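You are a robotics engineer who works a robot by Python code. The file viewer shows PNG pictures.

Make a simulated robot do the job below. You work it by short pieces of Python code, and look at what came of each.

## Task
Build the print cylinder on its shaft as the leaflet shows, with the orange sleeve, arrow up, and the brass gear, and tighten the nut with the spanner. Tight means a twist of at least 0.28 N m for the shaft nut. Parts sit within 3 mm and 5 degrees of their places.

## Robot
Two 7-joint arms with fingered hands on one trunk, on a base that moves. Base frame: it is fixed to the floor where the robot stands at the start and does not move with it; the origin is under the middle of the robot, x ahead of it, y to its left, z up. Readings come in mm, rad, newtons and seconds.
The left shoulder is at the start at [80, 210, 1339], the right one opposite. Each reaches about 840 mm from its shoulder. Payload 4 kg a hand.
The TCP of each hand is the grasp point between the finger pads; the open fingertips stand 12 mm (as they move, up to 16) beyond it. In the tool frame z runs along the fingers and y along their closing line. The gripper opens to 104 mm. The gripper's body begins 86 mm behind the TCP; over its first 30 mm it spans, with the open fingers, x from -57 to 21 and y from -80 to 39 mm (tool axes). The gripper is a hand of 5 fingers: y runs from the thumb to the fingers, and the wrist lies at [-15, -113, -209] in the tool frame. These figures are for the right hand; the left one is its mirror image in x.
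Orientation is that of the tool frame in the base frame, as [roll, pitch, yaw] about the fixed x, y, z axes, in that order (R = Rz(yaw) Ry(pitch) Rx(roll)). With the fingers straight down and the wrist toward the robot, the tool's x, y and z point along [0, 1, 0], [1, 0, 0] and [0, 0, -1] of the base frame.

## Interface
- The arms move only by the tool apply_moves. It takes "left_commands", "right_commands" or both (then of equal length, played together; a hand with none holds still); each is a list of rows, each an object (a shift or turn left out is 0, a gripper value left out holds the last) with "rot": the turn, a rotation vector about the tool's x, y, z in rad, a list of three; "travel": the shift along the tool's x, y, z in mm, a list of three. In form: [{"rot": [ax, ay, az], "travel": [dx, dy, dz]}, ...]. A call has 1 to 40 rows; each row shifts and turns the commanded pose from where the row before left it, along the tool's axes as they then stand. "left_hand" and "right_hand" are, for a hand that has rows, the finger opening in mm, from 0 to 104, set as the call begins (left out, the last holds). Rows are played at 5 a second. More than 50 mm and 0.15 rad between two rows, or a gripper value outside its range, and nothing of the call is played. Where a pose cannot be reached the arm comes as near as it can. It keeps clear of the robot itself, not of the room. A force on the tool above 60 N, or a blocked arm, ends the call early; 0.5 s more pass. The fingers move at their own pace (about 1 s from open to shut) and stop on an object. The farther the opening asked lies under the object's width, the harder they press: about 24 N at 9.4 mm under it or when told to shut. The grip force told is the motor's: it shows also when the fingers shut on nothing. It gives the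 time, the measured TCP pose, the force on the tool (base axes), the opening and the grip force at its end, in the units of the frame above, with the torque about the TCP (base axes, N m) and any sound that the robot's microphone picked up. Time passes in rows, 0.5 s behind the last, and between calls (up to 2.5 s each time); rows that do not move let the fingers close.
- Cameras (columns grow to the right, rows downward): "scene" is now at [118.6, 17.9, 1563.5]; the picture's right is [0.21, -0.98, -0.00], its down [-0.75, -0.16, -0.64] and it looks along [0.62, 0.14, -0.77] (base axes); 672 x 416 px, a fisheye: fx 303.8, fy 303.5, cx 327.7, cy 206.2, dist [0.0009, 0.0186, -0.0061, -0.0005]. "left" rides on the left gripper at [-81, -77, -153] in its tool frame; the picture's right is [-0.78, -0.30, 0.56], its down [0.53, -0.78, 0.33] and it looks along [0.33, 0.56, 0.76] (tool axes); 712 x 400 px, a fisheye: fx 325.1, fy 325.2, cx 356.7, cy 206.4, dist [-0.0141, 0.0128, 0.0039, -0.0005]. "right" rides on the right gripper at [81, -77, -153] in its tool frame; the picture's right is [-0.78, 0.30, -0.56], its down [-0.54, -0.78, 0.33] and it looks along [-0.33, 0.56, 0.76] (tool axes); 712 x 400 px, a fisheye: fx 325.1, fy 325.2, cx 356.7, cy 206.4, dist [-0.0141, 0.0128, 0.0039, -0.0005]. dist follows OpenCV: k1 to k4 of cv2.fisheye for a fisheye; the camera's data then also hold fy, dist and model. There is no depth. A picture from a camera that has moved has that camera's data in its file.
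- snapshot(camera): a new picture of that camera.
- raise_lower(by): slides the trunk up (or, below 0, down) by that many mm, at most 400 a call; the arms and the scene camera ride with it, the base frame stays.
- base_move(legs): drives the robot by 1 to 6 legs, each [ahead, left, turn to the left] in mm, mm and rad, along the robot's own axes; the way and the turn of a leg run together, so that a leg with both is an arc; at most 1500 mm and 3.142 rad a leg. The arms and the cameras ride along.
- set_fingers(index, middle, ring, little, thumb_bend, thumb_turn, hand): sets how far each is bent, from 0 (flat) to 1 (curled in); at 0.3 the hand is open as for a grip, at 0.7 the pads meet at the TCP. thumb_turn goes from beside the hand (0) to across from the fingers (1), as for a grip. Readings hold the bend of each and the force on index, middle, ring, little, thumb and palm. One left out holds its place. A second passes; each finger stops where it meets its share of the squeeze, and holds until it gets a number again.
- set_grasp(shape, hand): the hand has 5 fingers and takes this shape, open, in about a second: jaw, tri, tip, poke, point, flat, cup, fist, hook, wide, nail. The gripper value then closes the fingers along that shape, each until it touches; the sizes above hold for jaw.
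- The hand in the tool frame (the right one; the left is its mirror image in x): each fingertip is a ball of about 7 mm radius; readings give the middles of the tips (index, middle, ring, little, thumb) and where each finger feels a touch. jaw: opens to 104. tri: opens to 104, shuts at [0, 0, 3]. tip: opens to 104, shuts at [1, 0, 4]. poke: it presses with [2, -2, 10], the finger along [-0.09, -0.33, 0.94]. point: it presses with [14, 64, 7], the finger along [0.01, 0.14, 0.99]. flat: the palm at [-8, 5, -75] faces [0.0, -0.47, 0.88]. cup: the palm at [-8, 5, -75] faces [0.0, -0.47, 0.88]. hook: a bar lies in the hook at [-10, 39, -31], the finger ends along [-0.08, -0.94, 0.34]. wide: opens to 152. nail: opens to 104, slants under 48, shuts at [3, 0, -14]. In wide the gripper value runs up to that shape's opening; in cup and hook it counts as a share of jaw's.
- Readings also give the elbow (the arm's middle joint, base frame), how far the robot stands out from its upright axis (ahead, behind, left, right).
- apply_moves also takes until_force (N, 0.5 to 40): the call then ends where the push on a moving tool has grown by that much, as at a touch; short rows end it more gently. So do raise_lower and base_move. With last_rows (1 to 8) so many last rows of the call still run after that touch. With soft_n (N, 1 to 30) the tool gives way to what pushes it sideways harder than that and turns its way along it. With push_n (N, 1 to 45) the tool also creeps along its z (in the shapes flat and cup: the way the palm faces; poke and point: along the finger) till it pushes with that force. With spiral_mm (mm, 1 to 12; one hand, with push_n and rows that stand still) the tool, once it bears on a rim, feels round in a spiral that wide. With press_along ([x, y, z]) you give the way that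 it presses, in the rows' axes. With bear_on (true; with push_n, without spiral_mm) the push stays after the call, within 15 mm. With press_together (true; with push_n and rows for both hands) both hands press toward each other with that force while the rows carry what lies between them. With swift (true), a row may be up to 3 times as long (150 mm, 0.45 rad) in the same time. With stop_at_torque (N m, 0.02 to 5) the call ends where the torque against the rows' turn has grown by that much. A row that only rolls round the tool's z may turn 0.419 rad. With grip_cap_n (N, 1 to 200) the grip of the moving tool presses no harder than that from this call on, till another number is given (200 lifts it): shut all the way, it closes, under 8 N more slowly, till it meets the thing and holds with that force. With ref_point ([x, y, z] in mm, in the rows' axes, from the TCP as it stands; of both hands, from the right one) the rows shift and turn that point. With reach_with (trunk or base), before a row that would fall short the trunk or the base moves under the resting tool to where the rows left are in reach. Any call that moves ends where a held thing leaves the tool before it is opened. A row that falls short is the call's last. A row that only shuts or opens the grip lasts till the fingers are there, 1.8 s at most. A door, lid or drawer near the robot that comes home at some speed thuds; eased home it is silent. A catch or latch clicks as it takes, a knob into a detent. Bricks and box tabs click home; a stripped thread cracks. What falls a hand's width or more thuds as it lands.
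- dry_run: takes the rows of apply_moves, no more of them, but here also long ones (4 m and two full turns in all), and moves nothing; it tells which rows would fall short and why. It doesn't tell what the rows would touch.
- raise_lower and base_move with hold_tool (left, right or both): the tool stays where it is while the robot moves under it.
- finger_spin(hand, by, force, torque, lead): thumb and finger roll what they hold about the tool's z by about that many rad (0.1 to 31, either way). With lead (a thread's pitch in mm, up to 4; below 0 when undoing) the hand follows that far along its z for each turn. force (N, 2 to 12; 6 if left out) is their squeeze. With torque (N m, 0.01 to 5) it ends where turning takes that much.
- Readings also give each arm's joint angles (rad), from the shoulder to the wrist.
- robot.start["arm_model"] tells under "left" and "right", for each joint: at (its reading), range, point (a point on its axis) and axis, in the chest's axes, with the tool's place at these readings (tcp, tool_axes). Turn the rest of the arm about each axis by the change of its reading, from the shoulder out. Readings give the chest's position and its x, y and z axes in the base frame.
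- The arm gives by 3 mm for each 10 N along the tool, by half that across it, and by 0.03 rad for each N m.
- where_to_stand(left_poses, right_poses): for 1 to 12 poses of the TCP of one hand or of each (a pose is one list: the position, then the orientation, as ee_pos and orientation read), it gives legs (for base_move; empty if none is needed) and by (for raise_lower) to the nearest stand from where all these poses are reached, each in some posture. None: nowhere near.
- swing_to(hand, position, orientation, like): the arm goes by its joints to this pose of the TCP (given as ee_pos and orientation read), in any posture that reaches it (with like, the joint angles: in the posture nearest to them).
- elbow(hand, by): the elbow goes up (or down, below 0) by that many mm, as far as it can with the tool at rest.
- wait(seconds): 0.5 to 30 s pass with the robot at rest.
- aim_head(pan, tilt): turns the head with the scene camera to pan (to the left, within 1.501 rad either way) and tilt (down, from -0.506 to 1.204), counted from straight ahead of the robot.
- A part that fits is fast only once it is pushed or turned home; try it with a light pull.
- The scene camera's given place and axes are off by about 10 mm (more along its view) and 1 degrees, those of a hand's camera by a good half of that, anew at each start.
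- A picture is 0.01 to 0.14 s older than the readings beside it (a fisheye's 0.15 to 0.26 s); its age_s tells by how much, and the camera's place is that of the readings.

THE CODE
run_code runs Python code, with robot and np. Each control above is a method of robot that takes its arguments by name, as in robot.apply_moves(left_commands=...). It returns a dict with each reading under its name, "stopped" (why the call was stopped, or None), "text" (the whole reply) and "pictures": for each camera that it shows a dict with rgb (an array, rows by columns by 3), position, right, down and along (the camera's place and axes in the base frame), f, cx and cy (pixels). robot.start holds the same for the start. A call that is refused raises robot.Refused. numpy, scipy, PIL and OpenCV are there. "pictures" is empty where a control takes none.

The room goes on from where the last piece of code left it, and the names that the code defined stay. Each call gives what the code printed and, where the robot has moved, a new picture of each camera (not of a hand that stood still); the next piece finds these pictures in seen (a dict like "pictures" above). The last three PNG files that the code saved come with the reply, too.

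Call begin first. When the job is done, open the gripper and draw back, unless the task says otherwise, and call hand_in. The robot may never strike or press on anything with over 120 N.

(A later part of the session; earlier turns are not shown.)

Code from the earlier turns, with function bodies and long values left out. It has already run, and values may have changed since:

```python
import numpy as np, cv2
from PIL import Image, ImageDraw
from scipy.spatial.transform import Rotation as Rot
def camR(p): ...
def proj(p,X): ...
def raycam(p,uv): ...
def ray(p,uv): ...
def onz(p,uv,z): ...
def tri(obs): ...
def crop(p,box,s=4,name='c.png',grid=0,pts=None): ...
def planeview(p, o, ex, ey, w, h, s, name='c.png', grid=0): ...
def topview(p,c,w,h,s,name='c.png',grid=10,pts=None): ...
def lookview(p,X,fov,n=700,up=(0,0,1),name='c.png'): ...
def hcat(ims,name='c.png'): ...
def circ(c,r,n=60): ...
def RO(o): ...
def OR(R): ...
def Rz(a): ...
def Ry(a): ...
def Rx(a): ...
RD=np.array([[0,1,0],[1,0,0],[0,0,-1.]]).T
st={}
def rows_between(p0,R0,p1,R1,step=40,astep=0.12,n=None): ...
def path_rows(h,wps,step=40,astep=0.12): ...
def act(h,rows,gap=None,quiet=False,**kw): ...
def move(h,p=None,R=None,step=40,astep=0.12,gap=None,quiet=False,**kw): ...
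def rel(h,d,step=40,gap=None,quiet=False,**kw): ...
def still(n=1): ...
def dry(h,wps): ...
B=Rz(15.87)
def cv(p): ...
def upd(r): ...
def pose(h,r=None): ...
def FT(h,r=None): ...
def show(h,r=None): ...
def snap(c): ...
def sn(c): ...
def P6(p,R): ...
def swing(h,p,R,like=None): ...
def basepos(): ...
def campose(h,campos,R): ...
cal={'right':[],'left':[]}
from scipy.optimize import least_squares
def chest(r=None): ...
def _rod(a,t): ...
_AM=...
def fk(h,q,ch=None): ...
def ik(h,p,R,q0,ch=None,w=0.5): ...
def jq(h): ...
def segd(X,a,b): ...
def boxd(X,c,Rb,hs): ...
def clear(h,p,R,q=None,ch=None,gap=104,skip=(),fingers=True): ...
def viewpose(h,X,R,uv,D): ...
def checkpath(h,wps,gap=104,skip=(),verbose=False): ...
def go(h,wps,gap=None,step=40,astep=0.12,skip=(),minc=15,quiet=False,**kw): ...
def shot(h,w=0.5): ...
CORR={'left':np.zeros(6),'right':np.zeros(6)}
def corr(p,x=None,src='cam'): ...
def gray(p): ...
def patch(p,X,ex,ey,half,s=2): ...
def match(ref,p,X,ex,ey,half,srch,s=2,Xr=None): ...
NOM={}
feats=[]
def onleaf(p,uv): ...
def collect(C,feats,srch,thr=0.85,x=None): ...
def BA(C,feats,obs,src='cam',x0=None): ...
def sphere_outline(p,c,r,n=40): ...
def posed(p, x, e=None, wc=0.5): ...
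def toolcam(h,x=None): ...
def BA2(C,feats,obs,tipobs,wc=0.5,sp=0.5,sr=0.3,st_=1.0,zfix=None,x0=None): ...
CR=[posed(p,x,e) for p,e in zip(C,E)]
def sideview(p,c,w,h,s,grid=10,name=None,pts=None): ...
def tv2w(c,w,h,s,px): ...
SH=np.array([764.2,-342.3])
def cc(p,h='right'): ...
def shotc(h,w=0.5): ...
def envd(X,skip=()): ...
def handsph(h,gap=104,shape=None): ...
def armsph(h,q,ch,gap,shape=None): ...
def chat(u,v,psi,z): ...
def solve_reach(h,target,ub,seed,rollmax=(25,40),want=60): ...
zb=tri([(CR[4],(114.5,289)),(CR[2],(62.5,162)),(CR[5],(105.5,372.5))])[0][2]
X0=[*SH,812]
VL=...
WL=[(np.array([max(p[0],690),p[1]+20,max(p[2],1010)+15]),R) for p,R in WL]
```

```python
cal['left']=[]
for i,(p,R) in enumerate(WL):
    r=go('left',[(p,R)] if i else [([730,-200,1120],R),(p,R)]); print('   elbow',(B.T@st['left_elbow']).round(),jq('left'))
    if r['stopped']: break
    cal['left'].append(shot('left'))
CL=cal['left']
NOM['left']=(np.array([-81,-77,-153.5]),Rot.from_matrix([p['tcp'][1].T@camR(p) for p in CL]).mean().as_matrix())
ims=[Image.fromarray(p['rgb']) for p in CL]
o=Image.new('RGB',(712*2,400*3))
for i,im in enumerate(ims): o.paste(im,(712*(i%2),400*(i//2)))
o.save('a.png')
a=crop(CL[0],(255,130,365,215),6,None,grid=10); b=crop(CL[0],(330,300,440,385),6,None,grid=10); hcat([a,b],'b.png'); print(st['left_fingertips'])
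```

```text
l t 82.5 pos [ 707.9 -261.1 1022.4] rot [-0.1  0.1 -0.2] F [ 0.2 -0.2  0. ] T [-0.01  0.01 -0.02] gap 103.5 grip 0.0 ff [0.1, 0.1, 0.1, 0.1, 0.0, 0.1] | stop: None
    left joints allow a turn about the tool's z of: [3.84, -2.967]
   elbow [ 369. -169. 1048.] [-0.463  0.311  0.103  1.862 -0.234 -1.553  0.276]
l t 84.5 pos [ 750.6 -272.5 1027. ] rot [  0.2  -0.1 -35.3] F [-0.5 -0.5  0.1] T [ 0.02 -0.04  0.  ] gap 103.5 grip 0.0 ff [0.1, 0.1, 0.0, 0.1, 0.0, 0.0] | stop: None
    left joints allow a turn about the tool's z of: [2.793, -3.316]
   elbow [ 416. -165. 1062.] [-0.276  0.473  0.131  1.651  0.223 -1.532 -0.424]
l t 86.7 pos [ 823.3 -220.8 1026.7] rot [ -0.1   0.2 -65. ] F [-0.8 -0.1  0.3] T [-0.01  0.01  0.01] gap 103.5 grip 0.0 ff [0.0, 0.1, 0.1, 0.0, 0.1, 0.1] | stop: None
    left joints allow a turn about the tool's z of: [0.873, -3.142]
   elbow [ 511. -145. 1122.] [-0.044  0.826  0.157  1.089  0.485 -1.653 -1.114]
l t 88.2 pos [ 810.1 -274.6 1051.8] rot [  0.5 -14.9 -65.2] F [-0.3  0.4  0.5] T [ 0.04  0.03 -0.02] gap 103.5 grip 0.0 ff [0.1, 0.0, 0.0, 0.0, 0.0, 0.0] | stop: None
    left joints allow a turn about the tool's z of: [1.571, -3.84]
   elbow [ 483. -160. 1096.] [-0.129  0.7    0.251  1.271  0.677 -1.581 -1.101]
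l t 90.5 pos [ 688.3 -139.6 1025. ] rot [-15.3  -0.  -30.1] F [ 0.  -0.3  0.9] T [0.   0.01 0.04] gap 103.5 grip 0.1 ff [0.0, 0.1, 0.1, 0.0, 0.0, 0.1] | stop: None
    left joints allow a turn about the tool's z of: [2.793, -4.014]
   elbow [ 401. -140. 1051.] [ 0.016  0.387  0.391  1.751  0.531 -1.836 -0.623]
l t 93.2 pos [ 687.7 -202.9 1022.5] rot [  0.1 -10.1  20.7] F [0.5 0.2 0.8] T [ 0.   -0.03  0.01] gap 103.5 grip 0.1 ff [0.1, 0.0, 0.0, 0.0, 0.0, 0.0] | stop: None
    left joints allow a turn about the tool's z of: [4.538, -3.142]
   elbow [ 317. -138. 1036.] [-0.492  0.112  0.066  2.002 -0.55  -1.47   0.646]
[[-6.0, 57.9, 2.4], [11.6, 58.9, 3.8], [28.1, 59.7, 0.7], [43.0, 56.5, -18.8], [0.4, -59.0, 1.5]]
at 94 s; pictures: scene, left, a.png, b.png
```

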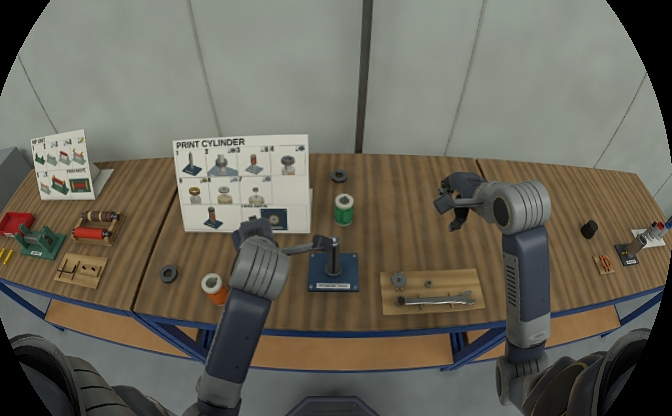

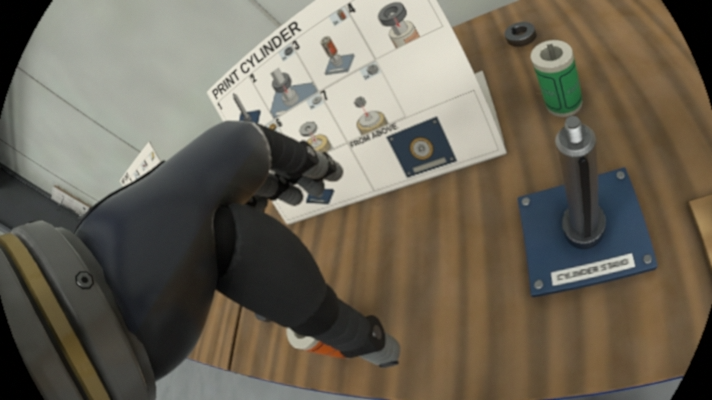

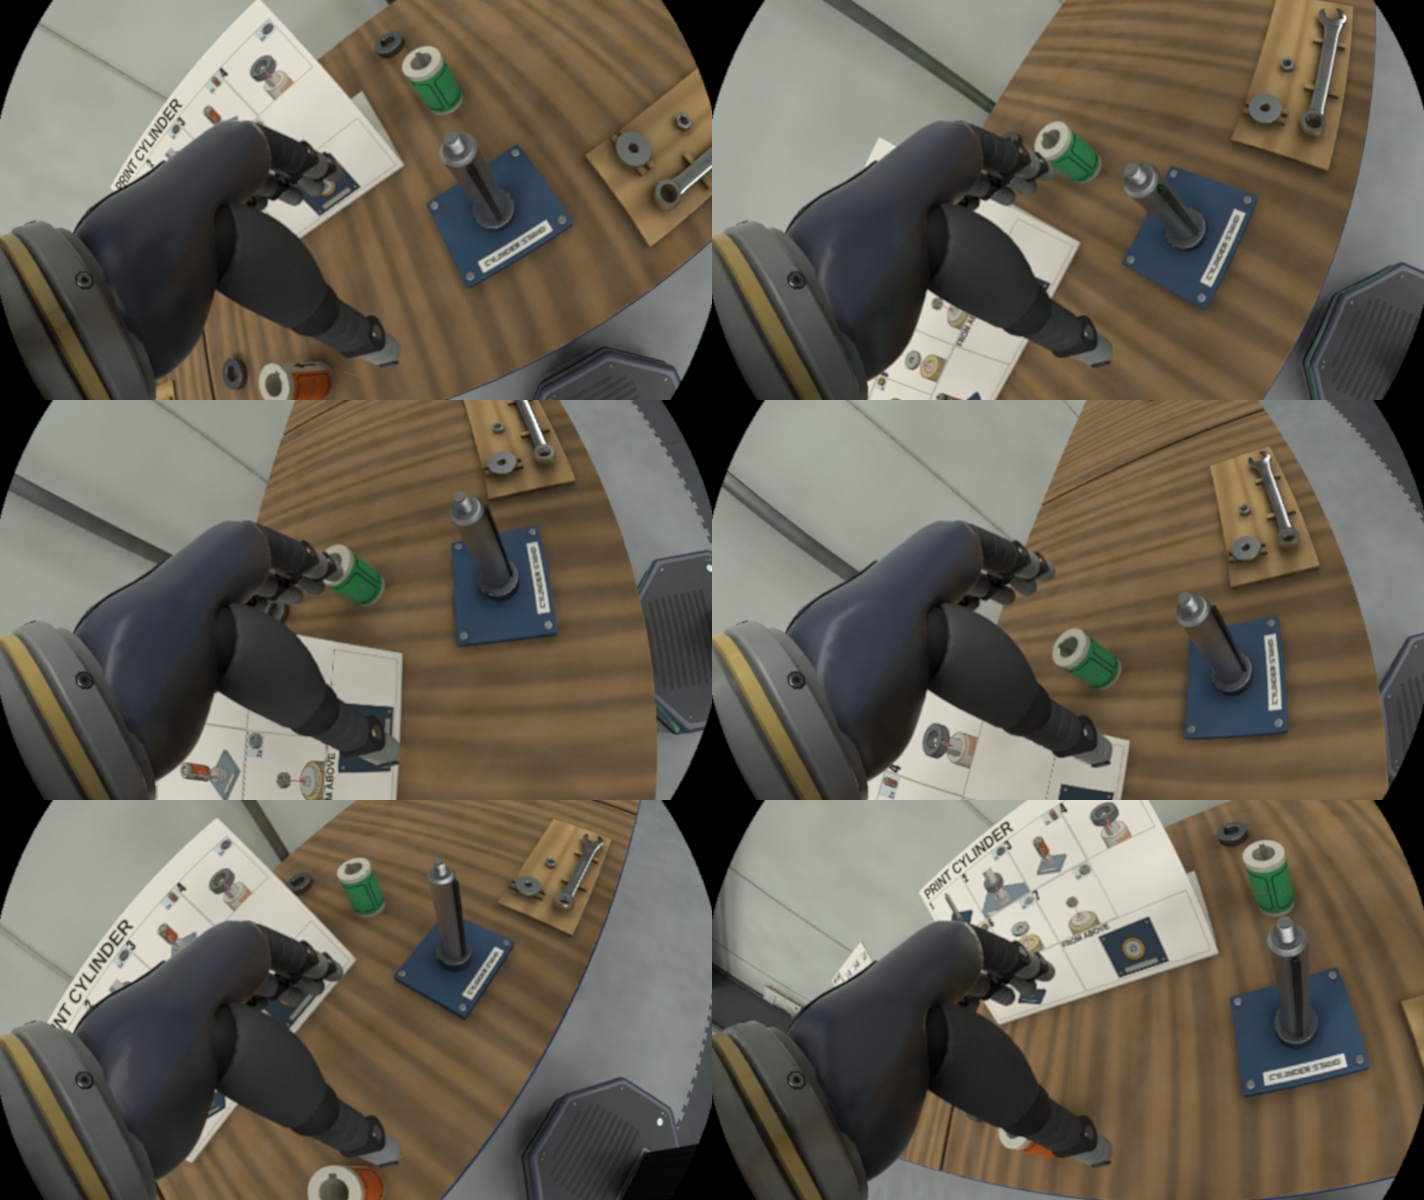

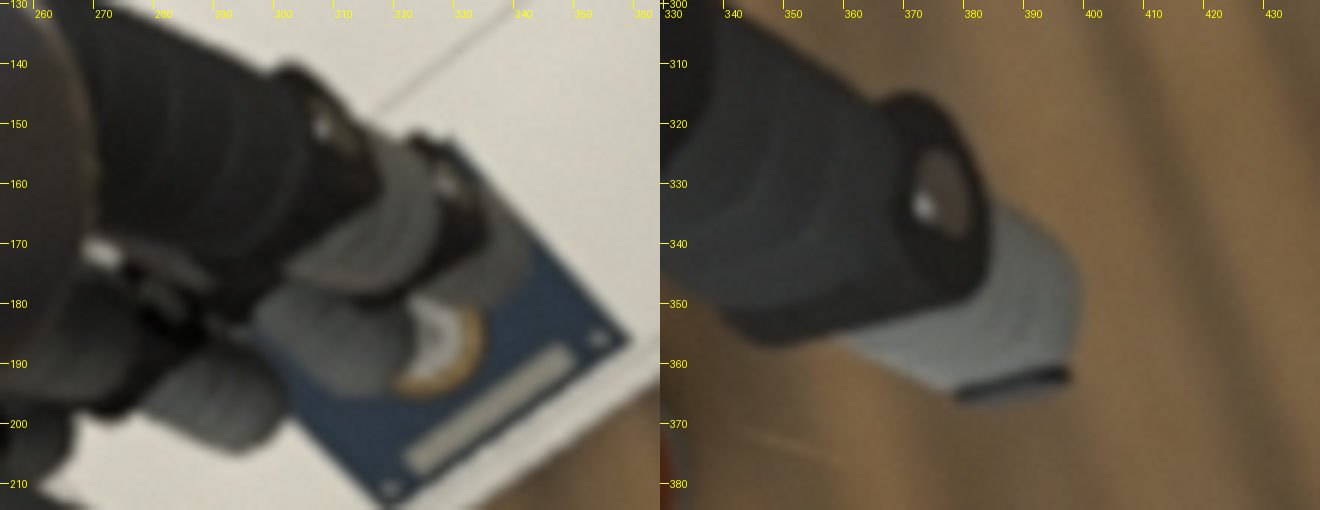

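```python
lib9=r'''
def known_obs(p,srch,thr=0.85,ks=None):
    o=[]
    for k in (ks or KS):
        X,ex,ey,half,ref=feats[k]
        uv,sc=match(CR[ref],p,X,ex,ey,half,srch)
        if uv is not None and sc>thr: o.append((k,uv))
    return o
def refine(p,srch=4,verbose=True,ks=None):
    # corrects the pose of one picture by the fixed marks of the stand
    o=known_obs(p,srch,0.88,ks)
    if len(o)<3:
        if verbose: print('refine: only',len(o))
        return p
    X=np.array([feats[k][0] for k,uv in o]); U=np.array([uv for k,uv in o]); x=CORR[p['h']]
    s=least_squares(lambda e:np.r_[(proj(posed(p,x,e),X)-U).ravel()/0.25,e/np.array([.6,.6,.6,.3,.3,.3])],np.zeros(6),loss='soft_l1',f_scale=2)
    if verbose: print('refine n',len(o),'e',s.x.round(2),'px',(np.sqrt(np.mean(s.fun[:-6]**2))*0.25).round(2))
    return posed(p,x,s.x)
'''
open('lib9.py','w').write(lib9); exec(lib9)
KS=[0,1,2,3,4,5,6,7,8,10,25,26,27]
tl=np.array(st['left_fingertips'])[[0,1,2,4]]; tu=np.array([(332.7,171.7),(314,185.5),(292.8,195.3),(386.7,348)])
xl=np.zeros(6); n=len(CL)
for srch in (20,6,4):
    O=[known_obs(posed(p,xl),srch) for p in CL]
    def f(z):
        E=z[6:].reshape(n,6); r=[]
        for p,o,e in zip(CL,O,E):
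            if o: r.append((proj(posed(p,z[:6],e),[feats[k][0] for k,uv in o])-np.array([uv for k,uv in o])).ravel()/0.25)
        r.append((E/np.array([.5]*3+[.3]*3)).ravel()); r.append((proj(toolcam('left',z[:6]),tl)-tu).ravel()/1.5)
        return np.concatenate(r)
    s=least_squares(f,np.r_[xl,np.zeros(6*n)],loss='soft_l1',f_scale=2); xl=s.x[:6]
    print([len(o) for o in O],xl,np.sqrt(np.diag(np.linalg.pinv(s.jac.T@s.jac)))[:6],'cost',s.cost,(proj(toolcam('left',xl),tl)-tu).round(1).tolist())
print(s.x[6:].reshape(n,6))
CORR['left']=xl
CLc=[posed(p,xl,e) for p,e in zip(CL,s.x[6:].reshape(n,6))]
ims=[topview(p,[*SH,961.7],50,50,7,None,pts=np.vstack([circ([*SH,961.7],15)])) for p in CLc]
o=Image.new('RGB',(1050,700))
for i,im in enumerate(ims): o.paste(im,(350*(i%3),350*(i//3)))
o.save('b.png')
```

```text
[10, 11, 9, 9, 7, 11] [ 3.487  9.838  5.778 -1.73   2.391 -0.345] [0.487 0.536 0.332 0.378 0.374 0.255] cost 38.451217369727765 [[-0.8, -1.9], [-0.6, -1.1], [0.3, -0.2], [-3.3, 0.3]]
[11, 11, 9, 9, 8, 12] [ 3.588  9.757  5.688 -1.788  2.309 -0.284] [0.468 0.51  0.323 0.356 0.356 0.241] cost 38.690949134654424 [[-0.8, -1.8], [-0.6, -1.0], [0.3, -0.1], [-3.4, 0.3]]
[11, 11, 9, 9, 8, 12] [ 3.585  9.744  5.697 -1.796  2.315 -0.276] [0.468 0.51  0.323 0.357 0.356 0.241] cost 38.6984640498587 [[-0.8, -1.8], [-0.6, -1.0], [0.3, -0.1], [-3.4, 0.3]]
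[[ 0.399  0.181  0.376  0.019 -0.211  0.294]
 [-0.078 -0.242 -0.21   0.048 -0.054 -0.247]
 [-0.755  0.633 -0.05   0.124  0.112 -0.134]
 [-0.152  0.355 -0.644  0.205 -0.071 -0.116]
 [-0.252  0.073 -0.29  -0.004  0.093  0.063]
 [ 0.59   0.228  0.194 -0.079 -0.189  0.189]]
at 94 s; pictures: b.png
```

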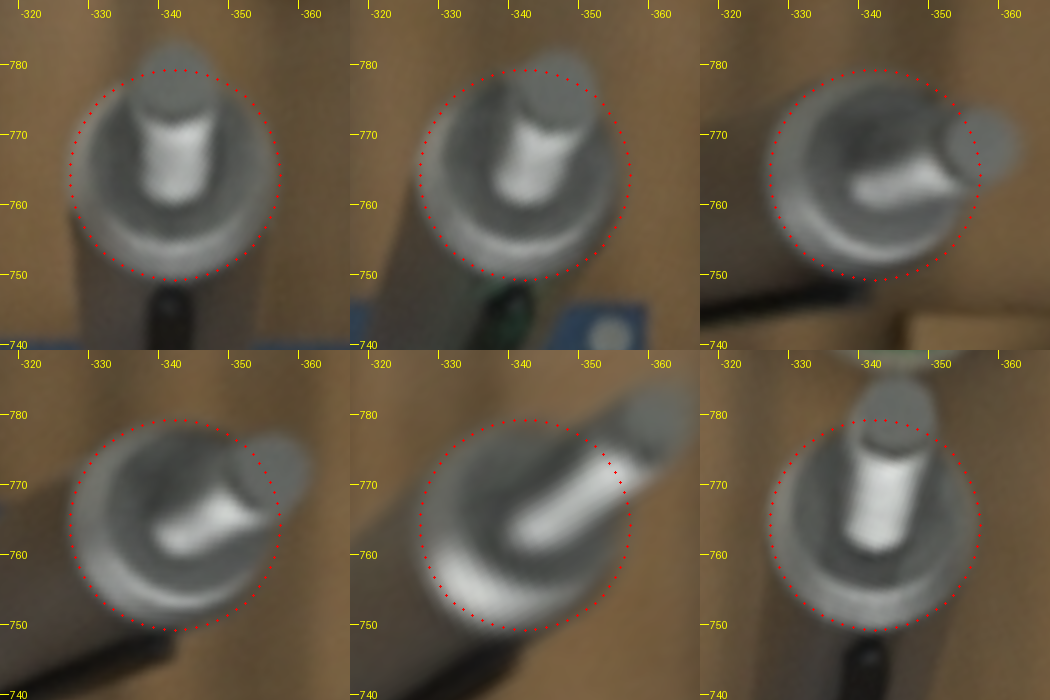

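```python
upd(robot.set_grasp(shape='tip',hand='left'))
go('left',[([740,-100,1060],Rz(20)@RD),([700,190,960],Rz(20)@RD)],gap=90); print(jq('left'))
A1=shotc('left')
go('left',[([731,156,880],Rz(55)@RD)]); print(jq('left'))
A2=shotc('left')
hcat([topview(p,[731,156,814],80,80,8,None) for p in (A1,A2)],'a.png')
```

```text
l t 98.2 pos [704.8 192.1 960.8] rot [-0.1 -0.2 19.5] F [0.5 0.5 0.5] T [ 0.    0.   -0.05] gap 87.3 grip 0.0 ff [0.1, 0.0, 0.0, 0.0, 0.0, 0.0] | stop: None
    left joints allow a turn about the tool's z of: [1.571, -2.443]
[ 0.452  0.572  0.552  1.333  0.106 -1.309 -0.674]
l t 100.5 pos [728.7 156.3 880. ] rot [ 0.1  0.2 55.4] F [ 0.  -0.2 -0.9] T [-0.04  0.01 -0.01] gap 87.3 grip 0.0 ff [0.1, 0.1, 0.0, 0.1, 0.0, 0.0] | stop: None
    left joints allow a turn about the tool's z of: [1.92, -1.396]
[ 0.15   0.466  0.588  1.204 -0.438 -0.981  0.316]
at 101 s; pictures: scene, left, a.png
```

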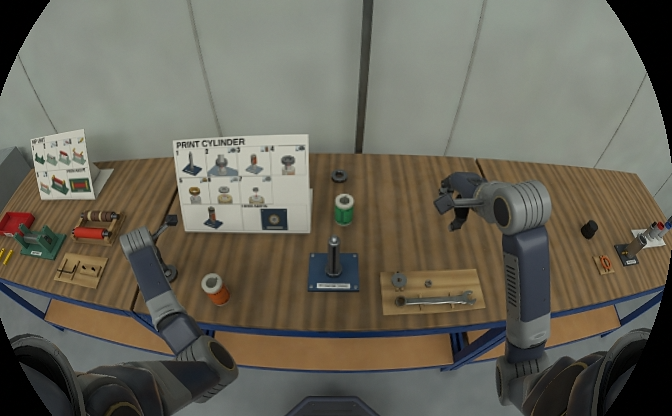

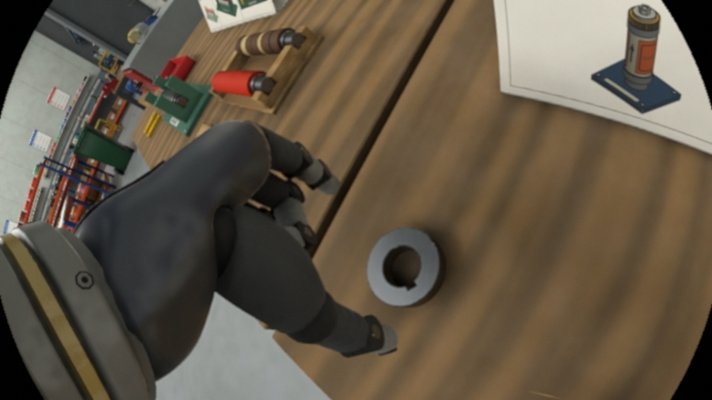

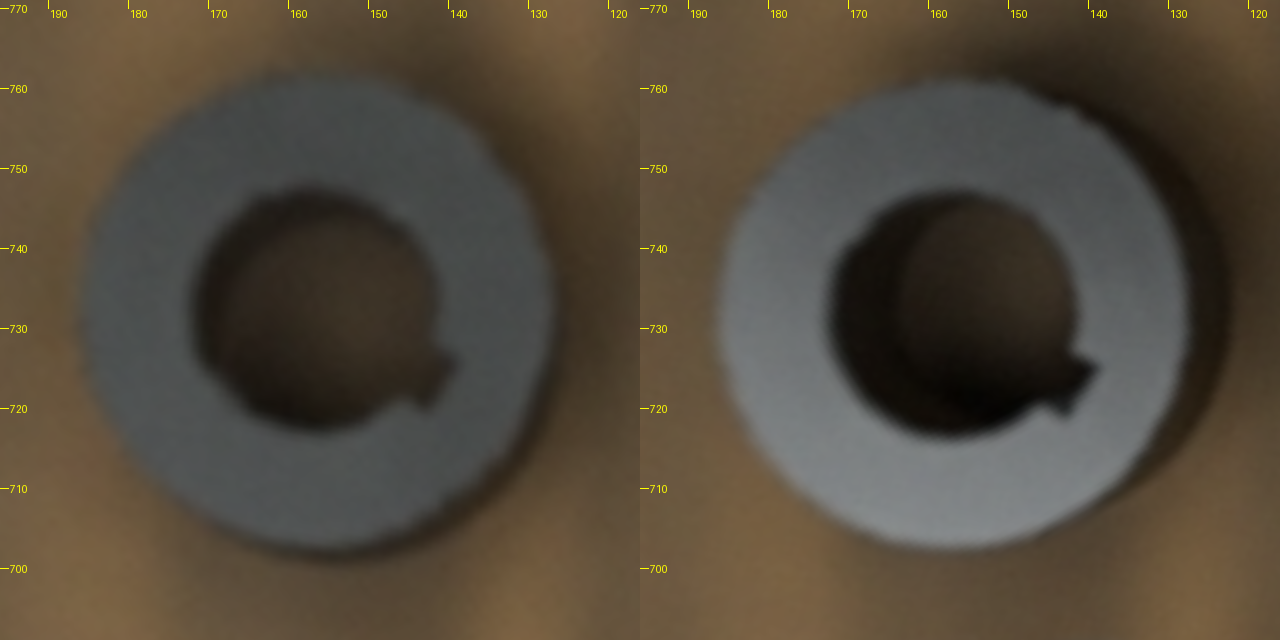

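```python
lib10=r'''
from scipy.ndimage import map_coordinates, gaussian_filter1d
def ringpts(Ro,Ri,kw=8.0,kr=19.7,key=True,n=72):
    P=[];N=[];T=[]
    for a in np.linspace(0,2*np.pi,n,endpoint=False):
        d=np.array([np.cos(a),np.sin(a),0])
        if Ro: P.append(d*Ro);N.append(d);T.append(0)
        if Ri and not(key and d[0]>0 and abs(d[1]*Ri)<kw/2+2): P.append(d*Ri);N.append(-d);T.append(1)
    if key:
        for sg in (1,-1):
            for x in np.linspace(Ri+0.8,kr-1.3,6): P.append([x,sg*kw/2,0]);N.append([0,-sg,0]);T.append(2)
        for y in np.linspace(-kw/2+1.5,kw/2-1.5,5): P.append([kr,y,0]);N.append([-1,0,0]);T.append(3)
    return np.array(P,float),np.array(N,float),np.array(T)
def find_edges(p,X,N,w=1.5,minstr=6):
    t=np.arange(-w-1,w+1.001,0.1); Q=X[:,None,:]+t[None,:,None]*N[:,None,:]
    uv=proj(p,Q.reshape(-1,3)); im=p['rgb'].astype(np.float32)
    v=np.stack([map_coordinates(im[...,c],[uv[:,1],uv[:,0]],order=3,mode='nearest') for c in range(3)],-1).reshape(len(X),len(t),3)
    g=np.linalg.norm(gaussian_filter1d(v,3,axis=1,order=1),axis=2)*10
    g=g[:,10:-10]; t=t[10:-10]; j=g.argmax(1); s=g.max(1); ok=(j>0)&(j<len(t)-1)&(s>minstr)
    return proj(p,X+t[j][:,None]*N),ok,s
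def ringR(az,tx=0,ty=0): return Rot.from_rotvec(np.radians([tx,ty,0])).as_matrix()@Rz(az)
def fit_ring(ps,c,az,Ro,Ri,free=('x','y','z','az'),tilt=(0,0),kw=8.0,kr=19.7,key=True,ws=(3,1.5,1.0),name='a.png',mask=None,S=7,useouter=True,prior=None):
    par=dict(x=c[0],y=c[1],z=c[2],az=az,tx=tilt[0],ty=tilt[1],Ro=Ro,Ri=Ri,kw=kw,kr=kr)
    P0,N0,T=ringpts(Ro,Ri,kw,kr,key)
    def model(par):
        P=P0.copy(); P[T==0]*=par['Ro']/Ro
        if Ri: P[T==1]*=par['Ri']/Ri
        P[T==2,1]*=par['kw']/kw; P[T==3,0]=par['kr']
        R=ringR(par['az'],par['tx'],par['ty']); return np.array([par['x'],par['y'],par['z']])+P@R.T,N0@R.T,R
    for w in ws:
        X,N,R=model(par); E=[]
        for p in ps:
            uv,ok,s=find_edges(p,X,N,w)
            if mask is not None: ok&=mask(p,X,T)
            if not useouter: ok&=T!=0
            E.append((np.atleast_2d(ray(p,uv)),ok,uv))
        def f(z):
            q=dict(par); q.update(zip(free,z)); X,N,R=model(q); r=[]
            for p,(d,ok,uv) in zip(ps,E):
                n=R[:,2]; Y=p['position']+d*(((X-p['position'])@n)/(d@n))[:,None]
                r.append((((Y-X)*N).sum(1))[ok])
            if prior: r.append([(q[k]-m)/sd*0.3 for k,(m,sd) in prior.items()])
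            return np.concatenate(r)
        s=least_squares(f,[par[k] for k in free],loss='cauchy',f_scale=0.25); par.update(zip(free,s.x))
    print('ring',{k:round(float(par[k]),2) for k in free},'n',len(s.fun),'med',np.median(np.abs(s.fun)).round(2))
    X,N,R=model(par); cc=np.array([par['x'],par['y'],par['z']])
    if name:
        W=int(2*Ro+16); hcat([topview(p,cc,W,W,S,None,pts=onz(p,proj(p,X),cc[2])) for p in ps],name)
    return cc,par['az'],par
def fine(h,p,R=None,tol=0.5,n=3,quiet=True):
    for i in range(n):
        a,b=pose(h); Rt=b if R is None else R
        if np.linalg.norm(a-p)<tol and np.degrees(Rot.from_matrix(b.T@Rt).magnitude())<0.25: break
        r=move(h,p,Rt,step=15,astep=0.05,quiet=True)
        if r['stopped']: break
    show(h)
'''
open('lib10.py','w').write(lib10); exec(lib10)
c1,az1,par=fit_ring([A1,A2],[731.8,156.7,814],-121,29.5,15.5,free=('x','y','z','az','Ro','Ri','kw','kr'))
```

```text
ring {'x': 731.89, 'y': 156.09, 'z': 815.47, 'az': -121.46, 'Ro': 29.09, 'Ri': 15.42, 'kw': 7.58, 'kr': 18.7} n 296 med 0.19
at 101 s; pictures: a.png
```

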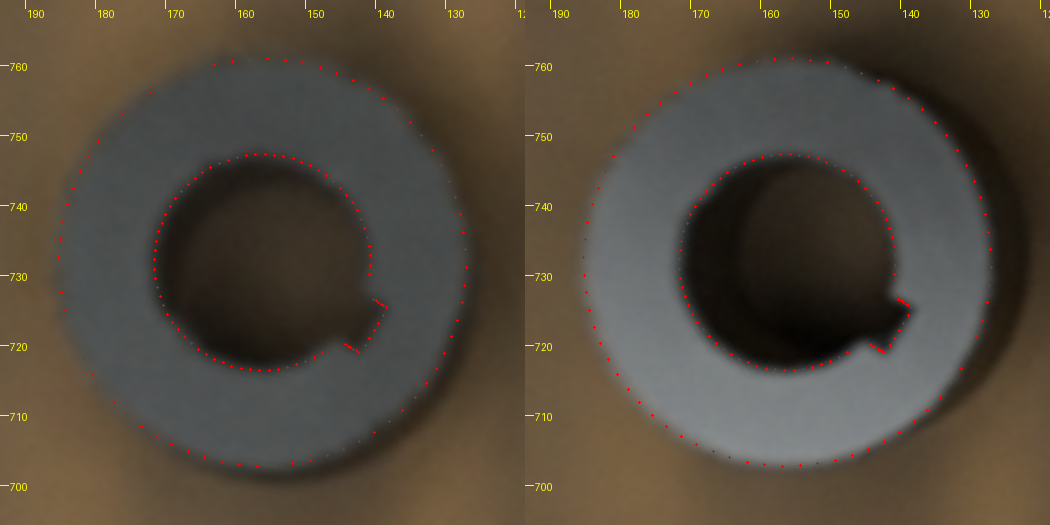

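```python
def RT(h,yaw,roll=0,pitch=0): return Rz(yaw)@Ry(-pitch)@RD@Ry(roll if h=='right' else -roll)
PP=np.array([0,0,3.5])
Rg=RT('left',az1+180,15)
tgt=np.array([c1[0],c1[1],809.])-Rg@PP
go('left',[(tgt+[0,0,25],Rg)],gap=78,skip=('table',),step=20)
fine('left',tgt+[0,0,14],Rg)
r=rel('left',[0,0,-20],step=2,until_force=2.5)
print(st['left_fingertips'], (pose('left')[0]+np.array(st['left_fingertips'])@pose('left')[1].T)[[0,4]])
```

```text
l t 102.1 pos [731.2 155.2 836.3] rot [-15.   -0.   58.5] F [-0.1 -0.3  0.4] T [ 0.01 -0.01  0.  ] gap 77.7 grip 0.1 ff [0.0, 0.0, 0.0, 0.0, 0.0, 0.0] | stop: None
    left joints allow a turn about the tool's z of: [1.571, -1.571]
l t 103.9 pos [731.3 154.4 825.4] rot [-15.   -0.   58.5] F [-0.5  0.1  0.6] T [-0.01 -0.04 -0.02] gap 78.5 grip 0.0 ff [0.1, 0.0, 0.0, 0.0, 0.0, 0.0] | stop: None
    left joints allow a turn about the tool's z of: [1.571, -1.571]
l t 106.4 pos [732.5 155.5 812. ] rot [-15.   -0.   58.5] F [-0.4 -0.6  0.2] T [-0.01  0.05  0.03] gap 78.6 grip 0.0 ff [0.0, 0.0, 0.0, 0.1, 0.1, 0.0] | stop: stopped in row 10 (left hand): the force on the tool changed by as much as was asked; the commanded pose now lies on the row's line, as far along as the tool got
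    left joints allow a turn about the tool's z of: [1.396, -1.396] / stopped in row 10 (left hand): the force on the tool changed by as much as was asked; the commanded pose now lies on the row's line, as far along as the tool got
[[-0.6, 45.7, 4.1], [9.0, -3.9, -46.9], [25.3, -7.6, -55.1], [36.2, -8.2, -61.9], [0.7, -46.8, 3.5]] [[757.808 193.629 808.22 ]
 [708.302 115.479 808.411]]
at 106 s; pictures: scene, left
```

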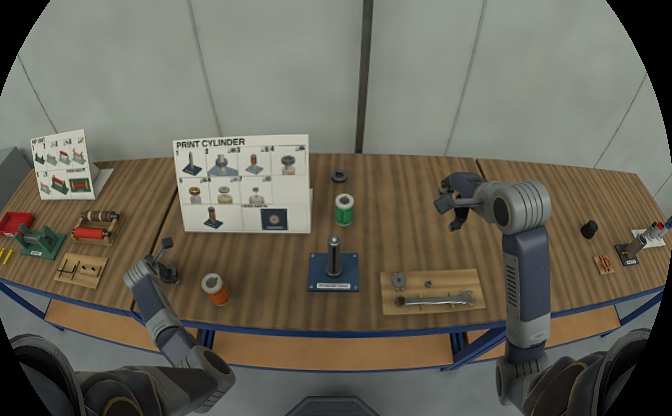

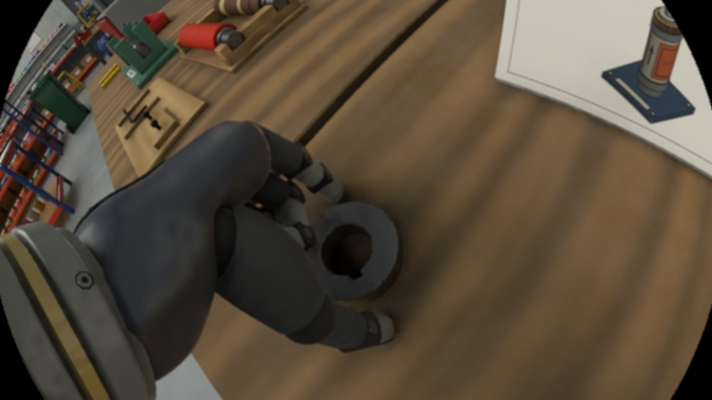

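```python
ZT=801.
A3=shotc('left')
def handmask(p,X,T):
    # leaves out points hidden by the own hand (dark or finger areas are left to the robust fit)
    return np.ones(len(X),bool)
c,az,par=fit_ring([A3],c1,az1,29.05,15.4,free=('x','y','az'),kw=7.6,kr=18.8,name=None)
t,R=A3['tcpf']; print('in tool',R.T@(c-t), 'pinch pt',t+R@PP)
d=c-(t+R@PP); d[2]=0.8
rel('left',d)
r=act('left',still(2),gap=40,grip_cap_n=14)
print(st['left_fingertips'])
r=rel('left',[0,0,25],step=6)
A4=shotc('left'); t,R=A4['tcpf']
c,az,par=fit_ring([A4],c+[0,0,25],az,29.05,15.4,free=('x','y','z','az','tx','ty'),kw=7.6,kr=18.8); print('in tool',R.T@(c-t))
```

```text
ring {'x': 732.51, 'y': 154.82, 'az': -122.68} n 125 med 0.19
in tool [-0.938 -1.303 -3.645] pinch pt [733.998 155.449 808.329]
l t 107.4 pos [729.8 154.6 812. ] rot [-15.   -0.1  58.5] F [ 0.1  0.9 -0.4] T [ 0.02 -0.01  0.02] gap 78.6 grip 0.0 ff [0.0, 0.0, 0.0, 0.0, 0.0, 0.1] | stop: None
    left joints allow a turn about the tool's z of: [1.571, -1.396]
l t 108.9 pos [730.1 154.4 812.1] rot [-15.   -0.   58.5] F [-0.7 -0.9  0.7] T [-0.01  0.02 -0.01] gap 52.4 grip 14.5 ff [12.6, 0.0, 0.1, 0.0, 13.7, 0.0] | stop: None
    left joints allow a turn about the tool's z of: [1.571, -1.396]
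[[-0.5, 33.2, 3.4], [9.0, -3.0, -54.5], [24.3, -7.6, -61.9], [36.8, -6.8, -68.1], [0.7, -35.0, 3.1]]
l t 110.3 pos [729.9 154.8 837.6] rot [-15.   -0.   58.5] F [-0.5 -0.5 -2.4] T [ 0.03  0.01 -0.02] gap 52.4 grip 14.2 ff [12.6, 0.1, 0.0, 0.0, 12.8, 0.0] | stop: None
    left joints allow a turn about the tool's z of: [1.745, -1.571]
ring {'x': 731.12, 'y': 154.98, 'z': 838.79, 'az': -123.5, 'tx': 1.96, 'ty': -0.43} n 122 med 0.21
in tool [-0.76  -0.68  -1.429]
at 111 s; pictures: scene, left, a.png
```

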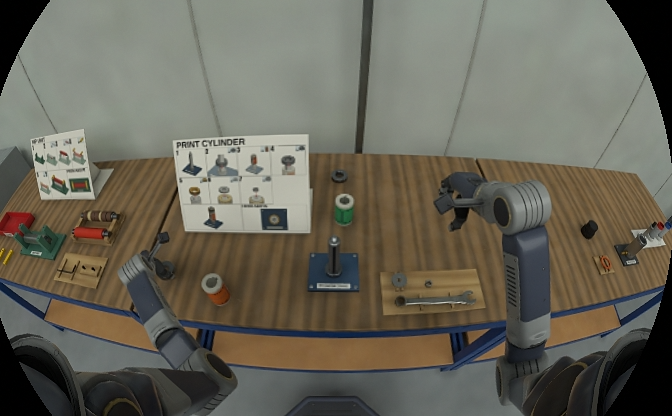

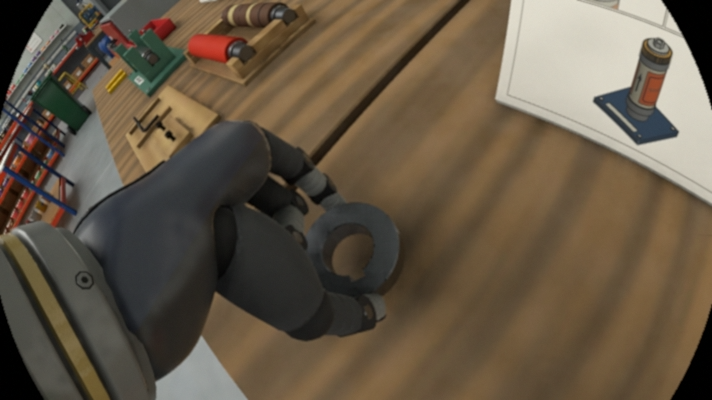

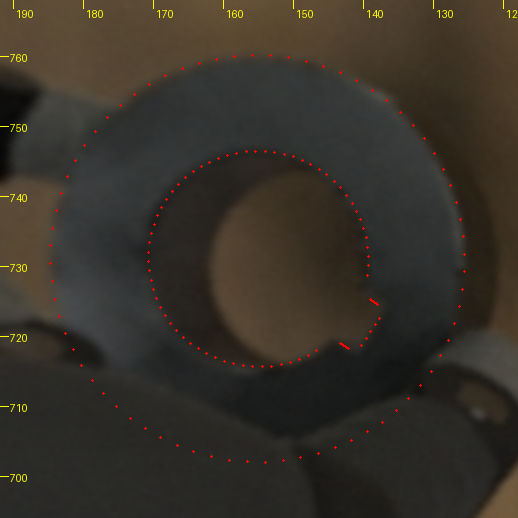

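```python
lib11=r'''
def freepix(h,uv):
    # distance (px) of a pixel inside the part of the picture that the own hand leaves free
    u,v=uv
    if h=='left': u=712-u
    poly=np.array([(70,25),(560,25),(560,90),(440,100),(345,150),(330,260),(280,330),(270,375),(70,375),(40,200)],np.float32)
    return cv2.pointPolygonTest(poly,(float(u),float(v)),True)
def observer(h,X,campos,others=(),seed=0,tries=6,wc=0.15,marg=60):
    rng=np.random.default_rng(seed); m=_AM[h]; ch=chest(); tc=toolcam(h); o='left' if h=='right' else 'right'
    OX=[];Or=[]
    for q in (list(others) or [jq(o)]):
        _,_,_,a,b=armsph(o,q,ch,70); OX.append(a); Or.append(b)
    OX=np.vstack(OX); Or=np.concatenate(Or); qn=np.array([0.4,0.6,-0.5 if h=='right' else 0.5,1.7,0,-1.3,0])
    def ev(q):
        p,R,pts,S,r=armsph(h,q,ch,st[h+'_finger_gap']); uv=proj(tc,R.T@(np.array(X)-p))[0]
        d=np.min([v for v in envd(S).values()],0)-r
        do=(np.linalg.norm(S[:,None]-OX[None],axis=2)-Or[None]).min(1)-r
        return p,R,uv,d,do,p+R@tc['position']
    def f(q):
        p,R,uv,d,do,c=ev(q)
        return np.r_[wc*(c-campos),0.5*max(0,marg-freepix(h,uv)),np.maximum(0,35-d),np.maximum(0,45-do),2*(q-qn),40*np.maximum(0,m['rng'][:,0]+0.25-q),40*np.maximum(0,q-m['rng'][:,1]+0.25),40*max(0,0.25-q[1])]
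    best=None
    for i in range(tries):
        s=least_squares(f,jq(h) if i==0 else qn+rng.normal(0,0.5,7),max_nfev=60)
        if best is None or s.cost<best.cost: best=s
    p,R,uv,d,do,c=ev(best.x)
    print('obs',p.round(),np.degrees(Rot.from_matrix(R@RD.T).as_euler('xyz')).round(),'cam',c.round(),'uv',uv.round(),'clear',d.min().round(),do.min().round(),'q',best.x.round(2),'cost',round(best.cost))
    return p,R,best.x
def arms_gap(ql=None,qr=None):
    ch=chest(); _,_,_,a,ra=armsph('left',jq('left') if ql is None else ql,ch,st['left_finger_gap']); _,_,_,b,rb=armsph('right',jq('right') if qr is None else qr,ch,st['right_finger_gap'])
    return (np.linalg.norm(a[:,None]-b[None],axis=2)-ra[:,None]-rb[None]).min().round()
'''
open('lib11.py','w').write(lib11); exec(lib11)
t,R=A4['tcpf']; ring_t=R.T@(c-t)   # top centre of the ring in the tool frame
yaw=58.5-(-122.5+180); print(yaw)
Rp=RT('left',yaw,15)
hov=np.array([*SH,1005.])-Rp@ring_t
go('left',[([730,150,1000],Rg),([745,-100,1030],RT('left',25,15)),(hov+[0,0,20],Rp)],skip=('table',),step=30,astep=0.08)
fine('left',hov,Rp); print(jq('left'))
qlow,e=ik('left',np.array([*SH,835.]),RT('left',yaw,35),jq('left')); print(qlow,e)
po,Ro_,qo=observer('right',[*SH,975],np.array([730,-530,1040.]),others=[jq('left'),qlow])
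print(checkpath('right',[(po,Ro_)],verbose=True))
```

```text
1.0
l t 116.8 pos [ 765.5 -341.8 1023.6] rot [-15.   0.   1.] F [ 0.9  0.2 -2.3] T [-0.04  0.02 -0.02] gap 51.5 grip 14.2 ff [13.9, 0.0, 0.0, 0.1, 13.9, 0.0] | stop: None
    left joints allow a turn about the tool's z of: [2.967, -2.618]
l t 118.4 pos [ 766.2 -341.8 1005.4] rot [-15.1  -0.1   1. ] F [ 0.6 -0.1 -3.2] T [ 0.   -0.02  0.  ] gap 51.5 grip 13.7 ff [14.0, 0.1, 0.0, 0.0, 13.9, 0.0] | stop: None
    left joints allow a turn about the tool's z of: [2.793, -2.443]
[-0.518  0.44   0.164  1.58  -0.087 -1.319  0.435]
[-0.417  0.258  0.258  1.1    0.534 -0.636  0.045] 0.0041404899698151134
obs [ 645. -424.  925.] [ 34.  75. -45.] cam [ 730. -530. 1041.] uv [103. 209.] clear 70.0 74.0 q [ 0.92  0.33 -1.    1.41  0.99 -1.57  1.38] cost 7
   [ 645. -424.  925.] [ 0.56  0.24 -0.49  1.41  0.83 -1.68  1.3 ] 0.0 (57.7, 'table', 'hand')
((57.7, 'table', 'hand'), np.float64(0.0))
at 118 s; pictures: scene, left
```

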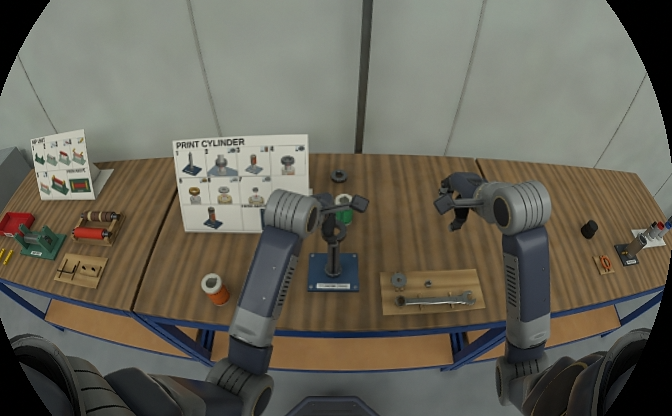

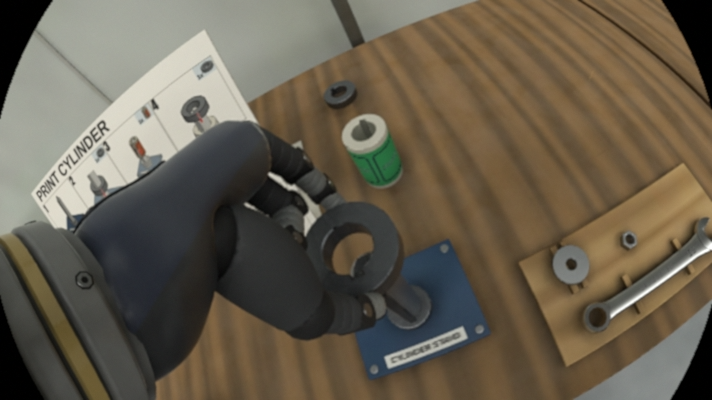

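```python
for yaw_,roll_,uv,D in [(30,25,(200,110),210),(40,20,(220,90),210),(45,30,(230,100),220),(60,20,(260,80),220)]:
    R_=RT('right',yaw_,roll_); p_=viewpose('right',[*SH,975],R_,uv,D); q_,e=ik('right',p_,R_,jq('right'))
    print(p_.round(),'cam',(p_+R_@NOM['right'][0]).round(),q_.round(2),round(e),clear('right',p_,R_,q_,gap=56),arms_gap(qr=q_),arms_gap(ql=qlow,qr=q_))
```

```text
[ 791. -469.  936.] cam [ 720. -500. 1110.] [ 0.49  0.63 -0.63  1.09  1.01 -1.21 -0.42] 0 (91.8, 'shaft', 'hand') 78.0 125.0
[ 800. -468.  939.] cam [ 726. -500. 1111.] [ 0.42  0.71 -0.61  1.    1.02 -1.26 -0.59] 0 (89.9, 'shaft', 'hand') 79.0 123.0
[ 800. -462.  931.] cam [ 750. -522. 1105.] [ 0.31  0.82 -0.43  0.68  1.12 -1.37 -0.77] 0 (81.9, 'shaft', 'hand') 95.0 112.0
[ 815. -461.  941.] cam [ 756. -516. 1113.] [ 0.22  0.94 -0.43  0.56  1.07 -1.42 -1.02] 0 (81.0, 'shaft', 'hand') 79.0 112.0
at 118 s; pictures: none, as the robot has not moved
```

```python
Robs=RT('right',30,30); pobs=viewpose('right',[*SH,975],Robs,(190,130),215); print(pobs,pobs+Robs@NOM['right'][0])
go('right',[(pobs+[0,-40,80],Robs),(pobs,Robs)]); print(jq('right'),arms_gap())
Br=refine(shotc('right')); Bl=refine(shotc('left',0))
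t,R=Bl['tcpf']
c,az,par=fit_ring([Bl,Br],t+R@ring_t,180,29.05,15.4,free=('x','y','z','az','tx','ty'),kw=7.6,kr=18.8); print('in tool',R.T@(c-t),'off',c[:2]-SH)
sideview(Br,[*SH,980],120,120,7,name='b.png')
```

```text
[ 799.561 -465.414  936.295] [ 736.178 -509.632 1109.73 ]
r t 121.4 pos [ 803.  -464.3  933. ] rot [30.   0.1 30.1] F [-0.2 -0.2  0.5] T [-0.01  0.   -0.02] gap 55.5 grip 0.1 ff [0.1, 0.0, 0.1, 0.0, 0.0, 0.1] | stop: None
    right joints allow a turn about the tool's z of: [2.269, -0.698]
[ 0.478  0.688 -0.646  0.967  1.134 -1.194 -0.454] 90.0
refine n 10 e [ 0.59  0.2  -0.69  0.08 -0.04 -0.  ] px 0.24
refine n 9 e [-0.6   0.04  0.25  0.01  0.11  0.33] px 0.17
ring {'x': 766.24, 'y': -341.33, 'z': 1007.0, 'az': 179.4, 'tx': 0.22, 'ty': -0.03} n 250 med 0.24
in tool [-0.781 -0.184 -1.451] off [2.041 0.966]
at 122 s; pictures: scene, right, a.png, b.png
```

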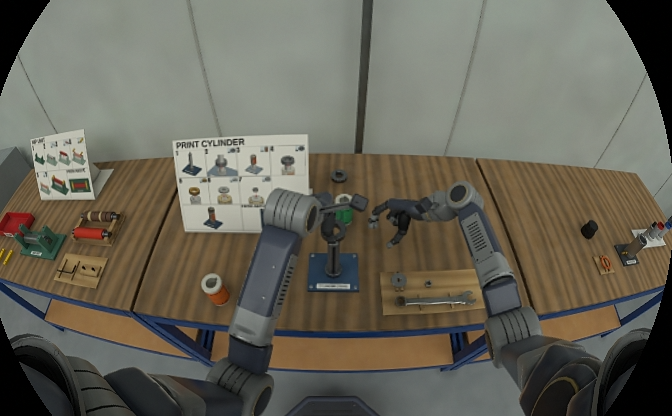

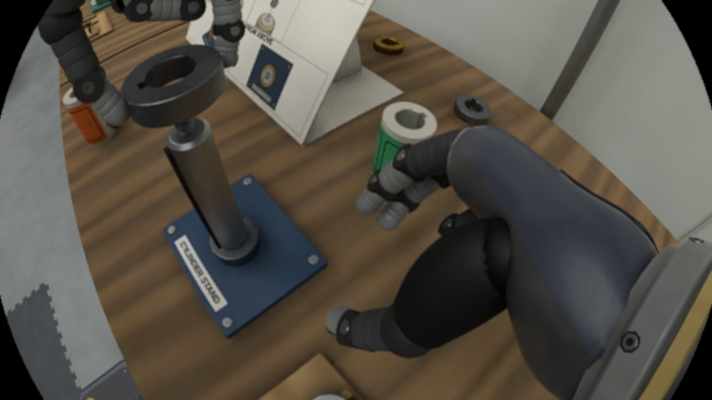

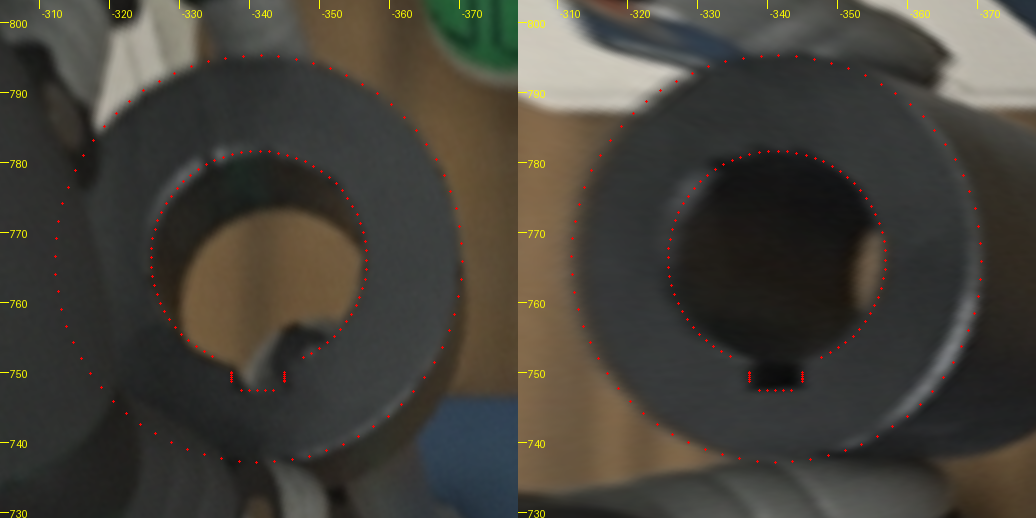

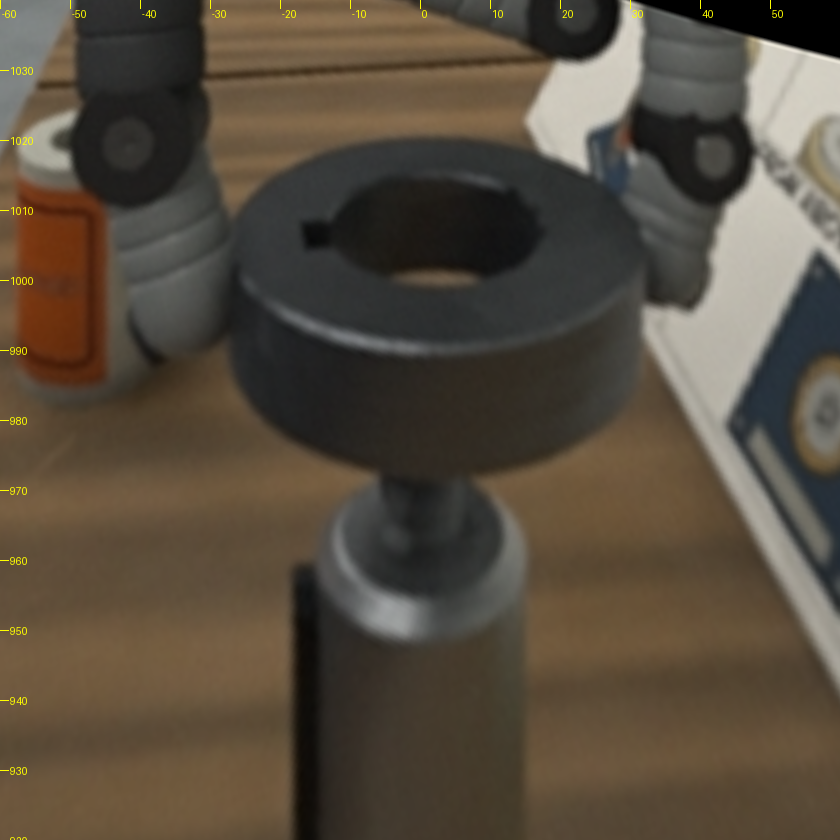

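```python
rel('left',[SH[0]-c[0],SH[1]-c[1],981-c[2]],step=5,until_force=4)
Br=refine(shotc('right')); Bl=refine(shotc('left',0)); t,R=Bl['tcpf']
c,az,par=fit_ring([Bl,Br],t+R@ring_t,180,29.05,15.4,free=('x','y','z','az','tx','ty'),kw=7.6,kr=18.8); print('in tool',R.T@(c-t),'off',c[:2]-SH)
```

```text
l t 123.5 pos [ 762.4 -339.5  978.6] rot [-15.1   0.    1. ] F [ 1.   0.2 -3.2] T [ 0.   -0.03  0.01] gap 51.5 grip 14.2 ff [13.0, 0.0, 0.0, 0.0, 12.9, 0.0] | stop: None
    left joints allow a turn about the tool's z of: [2.618, -2.443]
refine n 10 e [ 0.66  0.26 -0.6   0.06 -0.    0.01] px 0.23
refine n 9 e [ 0.25 -0.34 -0.21 -0.01  0.    0.44] px 0.23
ring {'x': 763.02, 'y': -340.53, 'z': 980.61, 'az': 179.33, 'tx': 0.13, 'ty': -0.36} n 268 med 0.21
in tool [-0.572 -0.189 -1.297] off [-1.181  1.773]
at 124 s; pictures: scene, left, a.png
```

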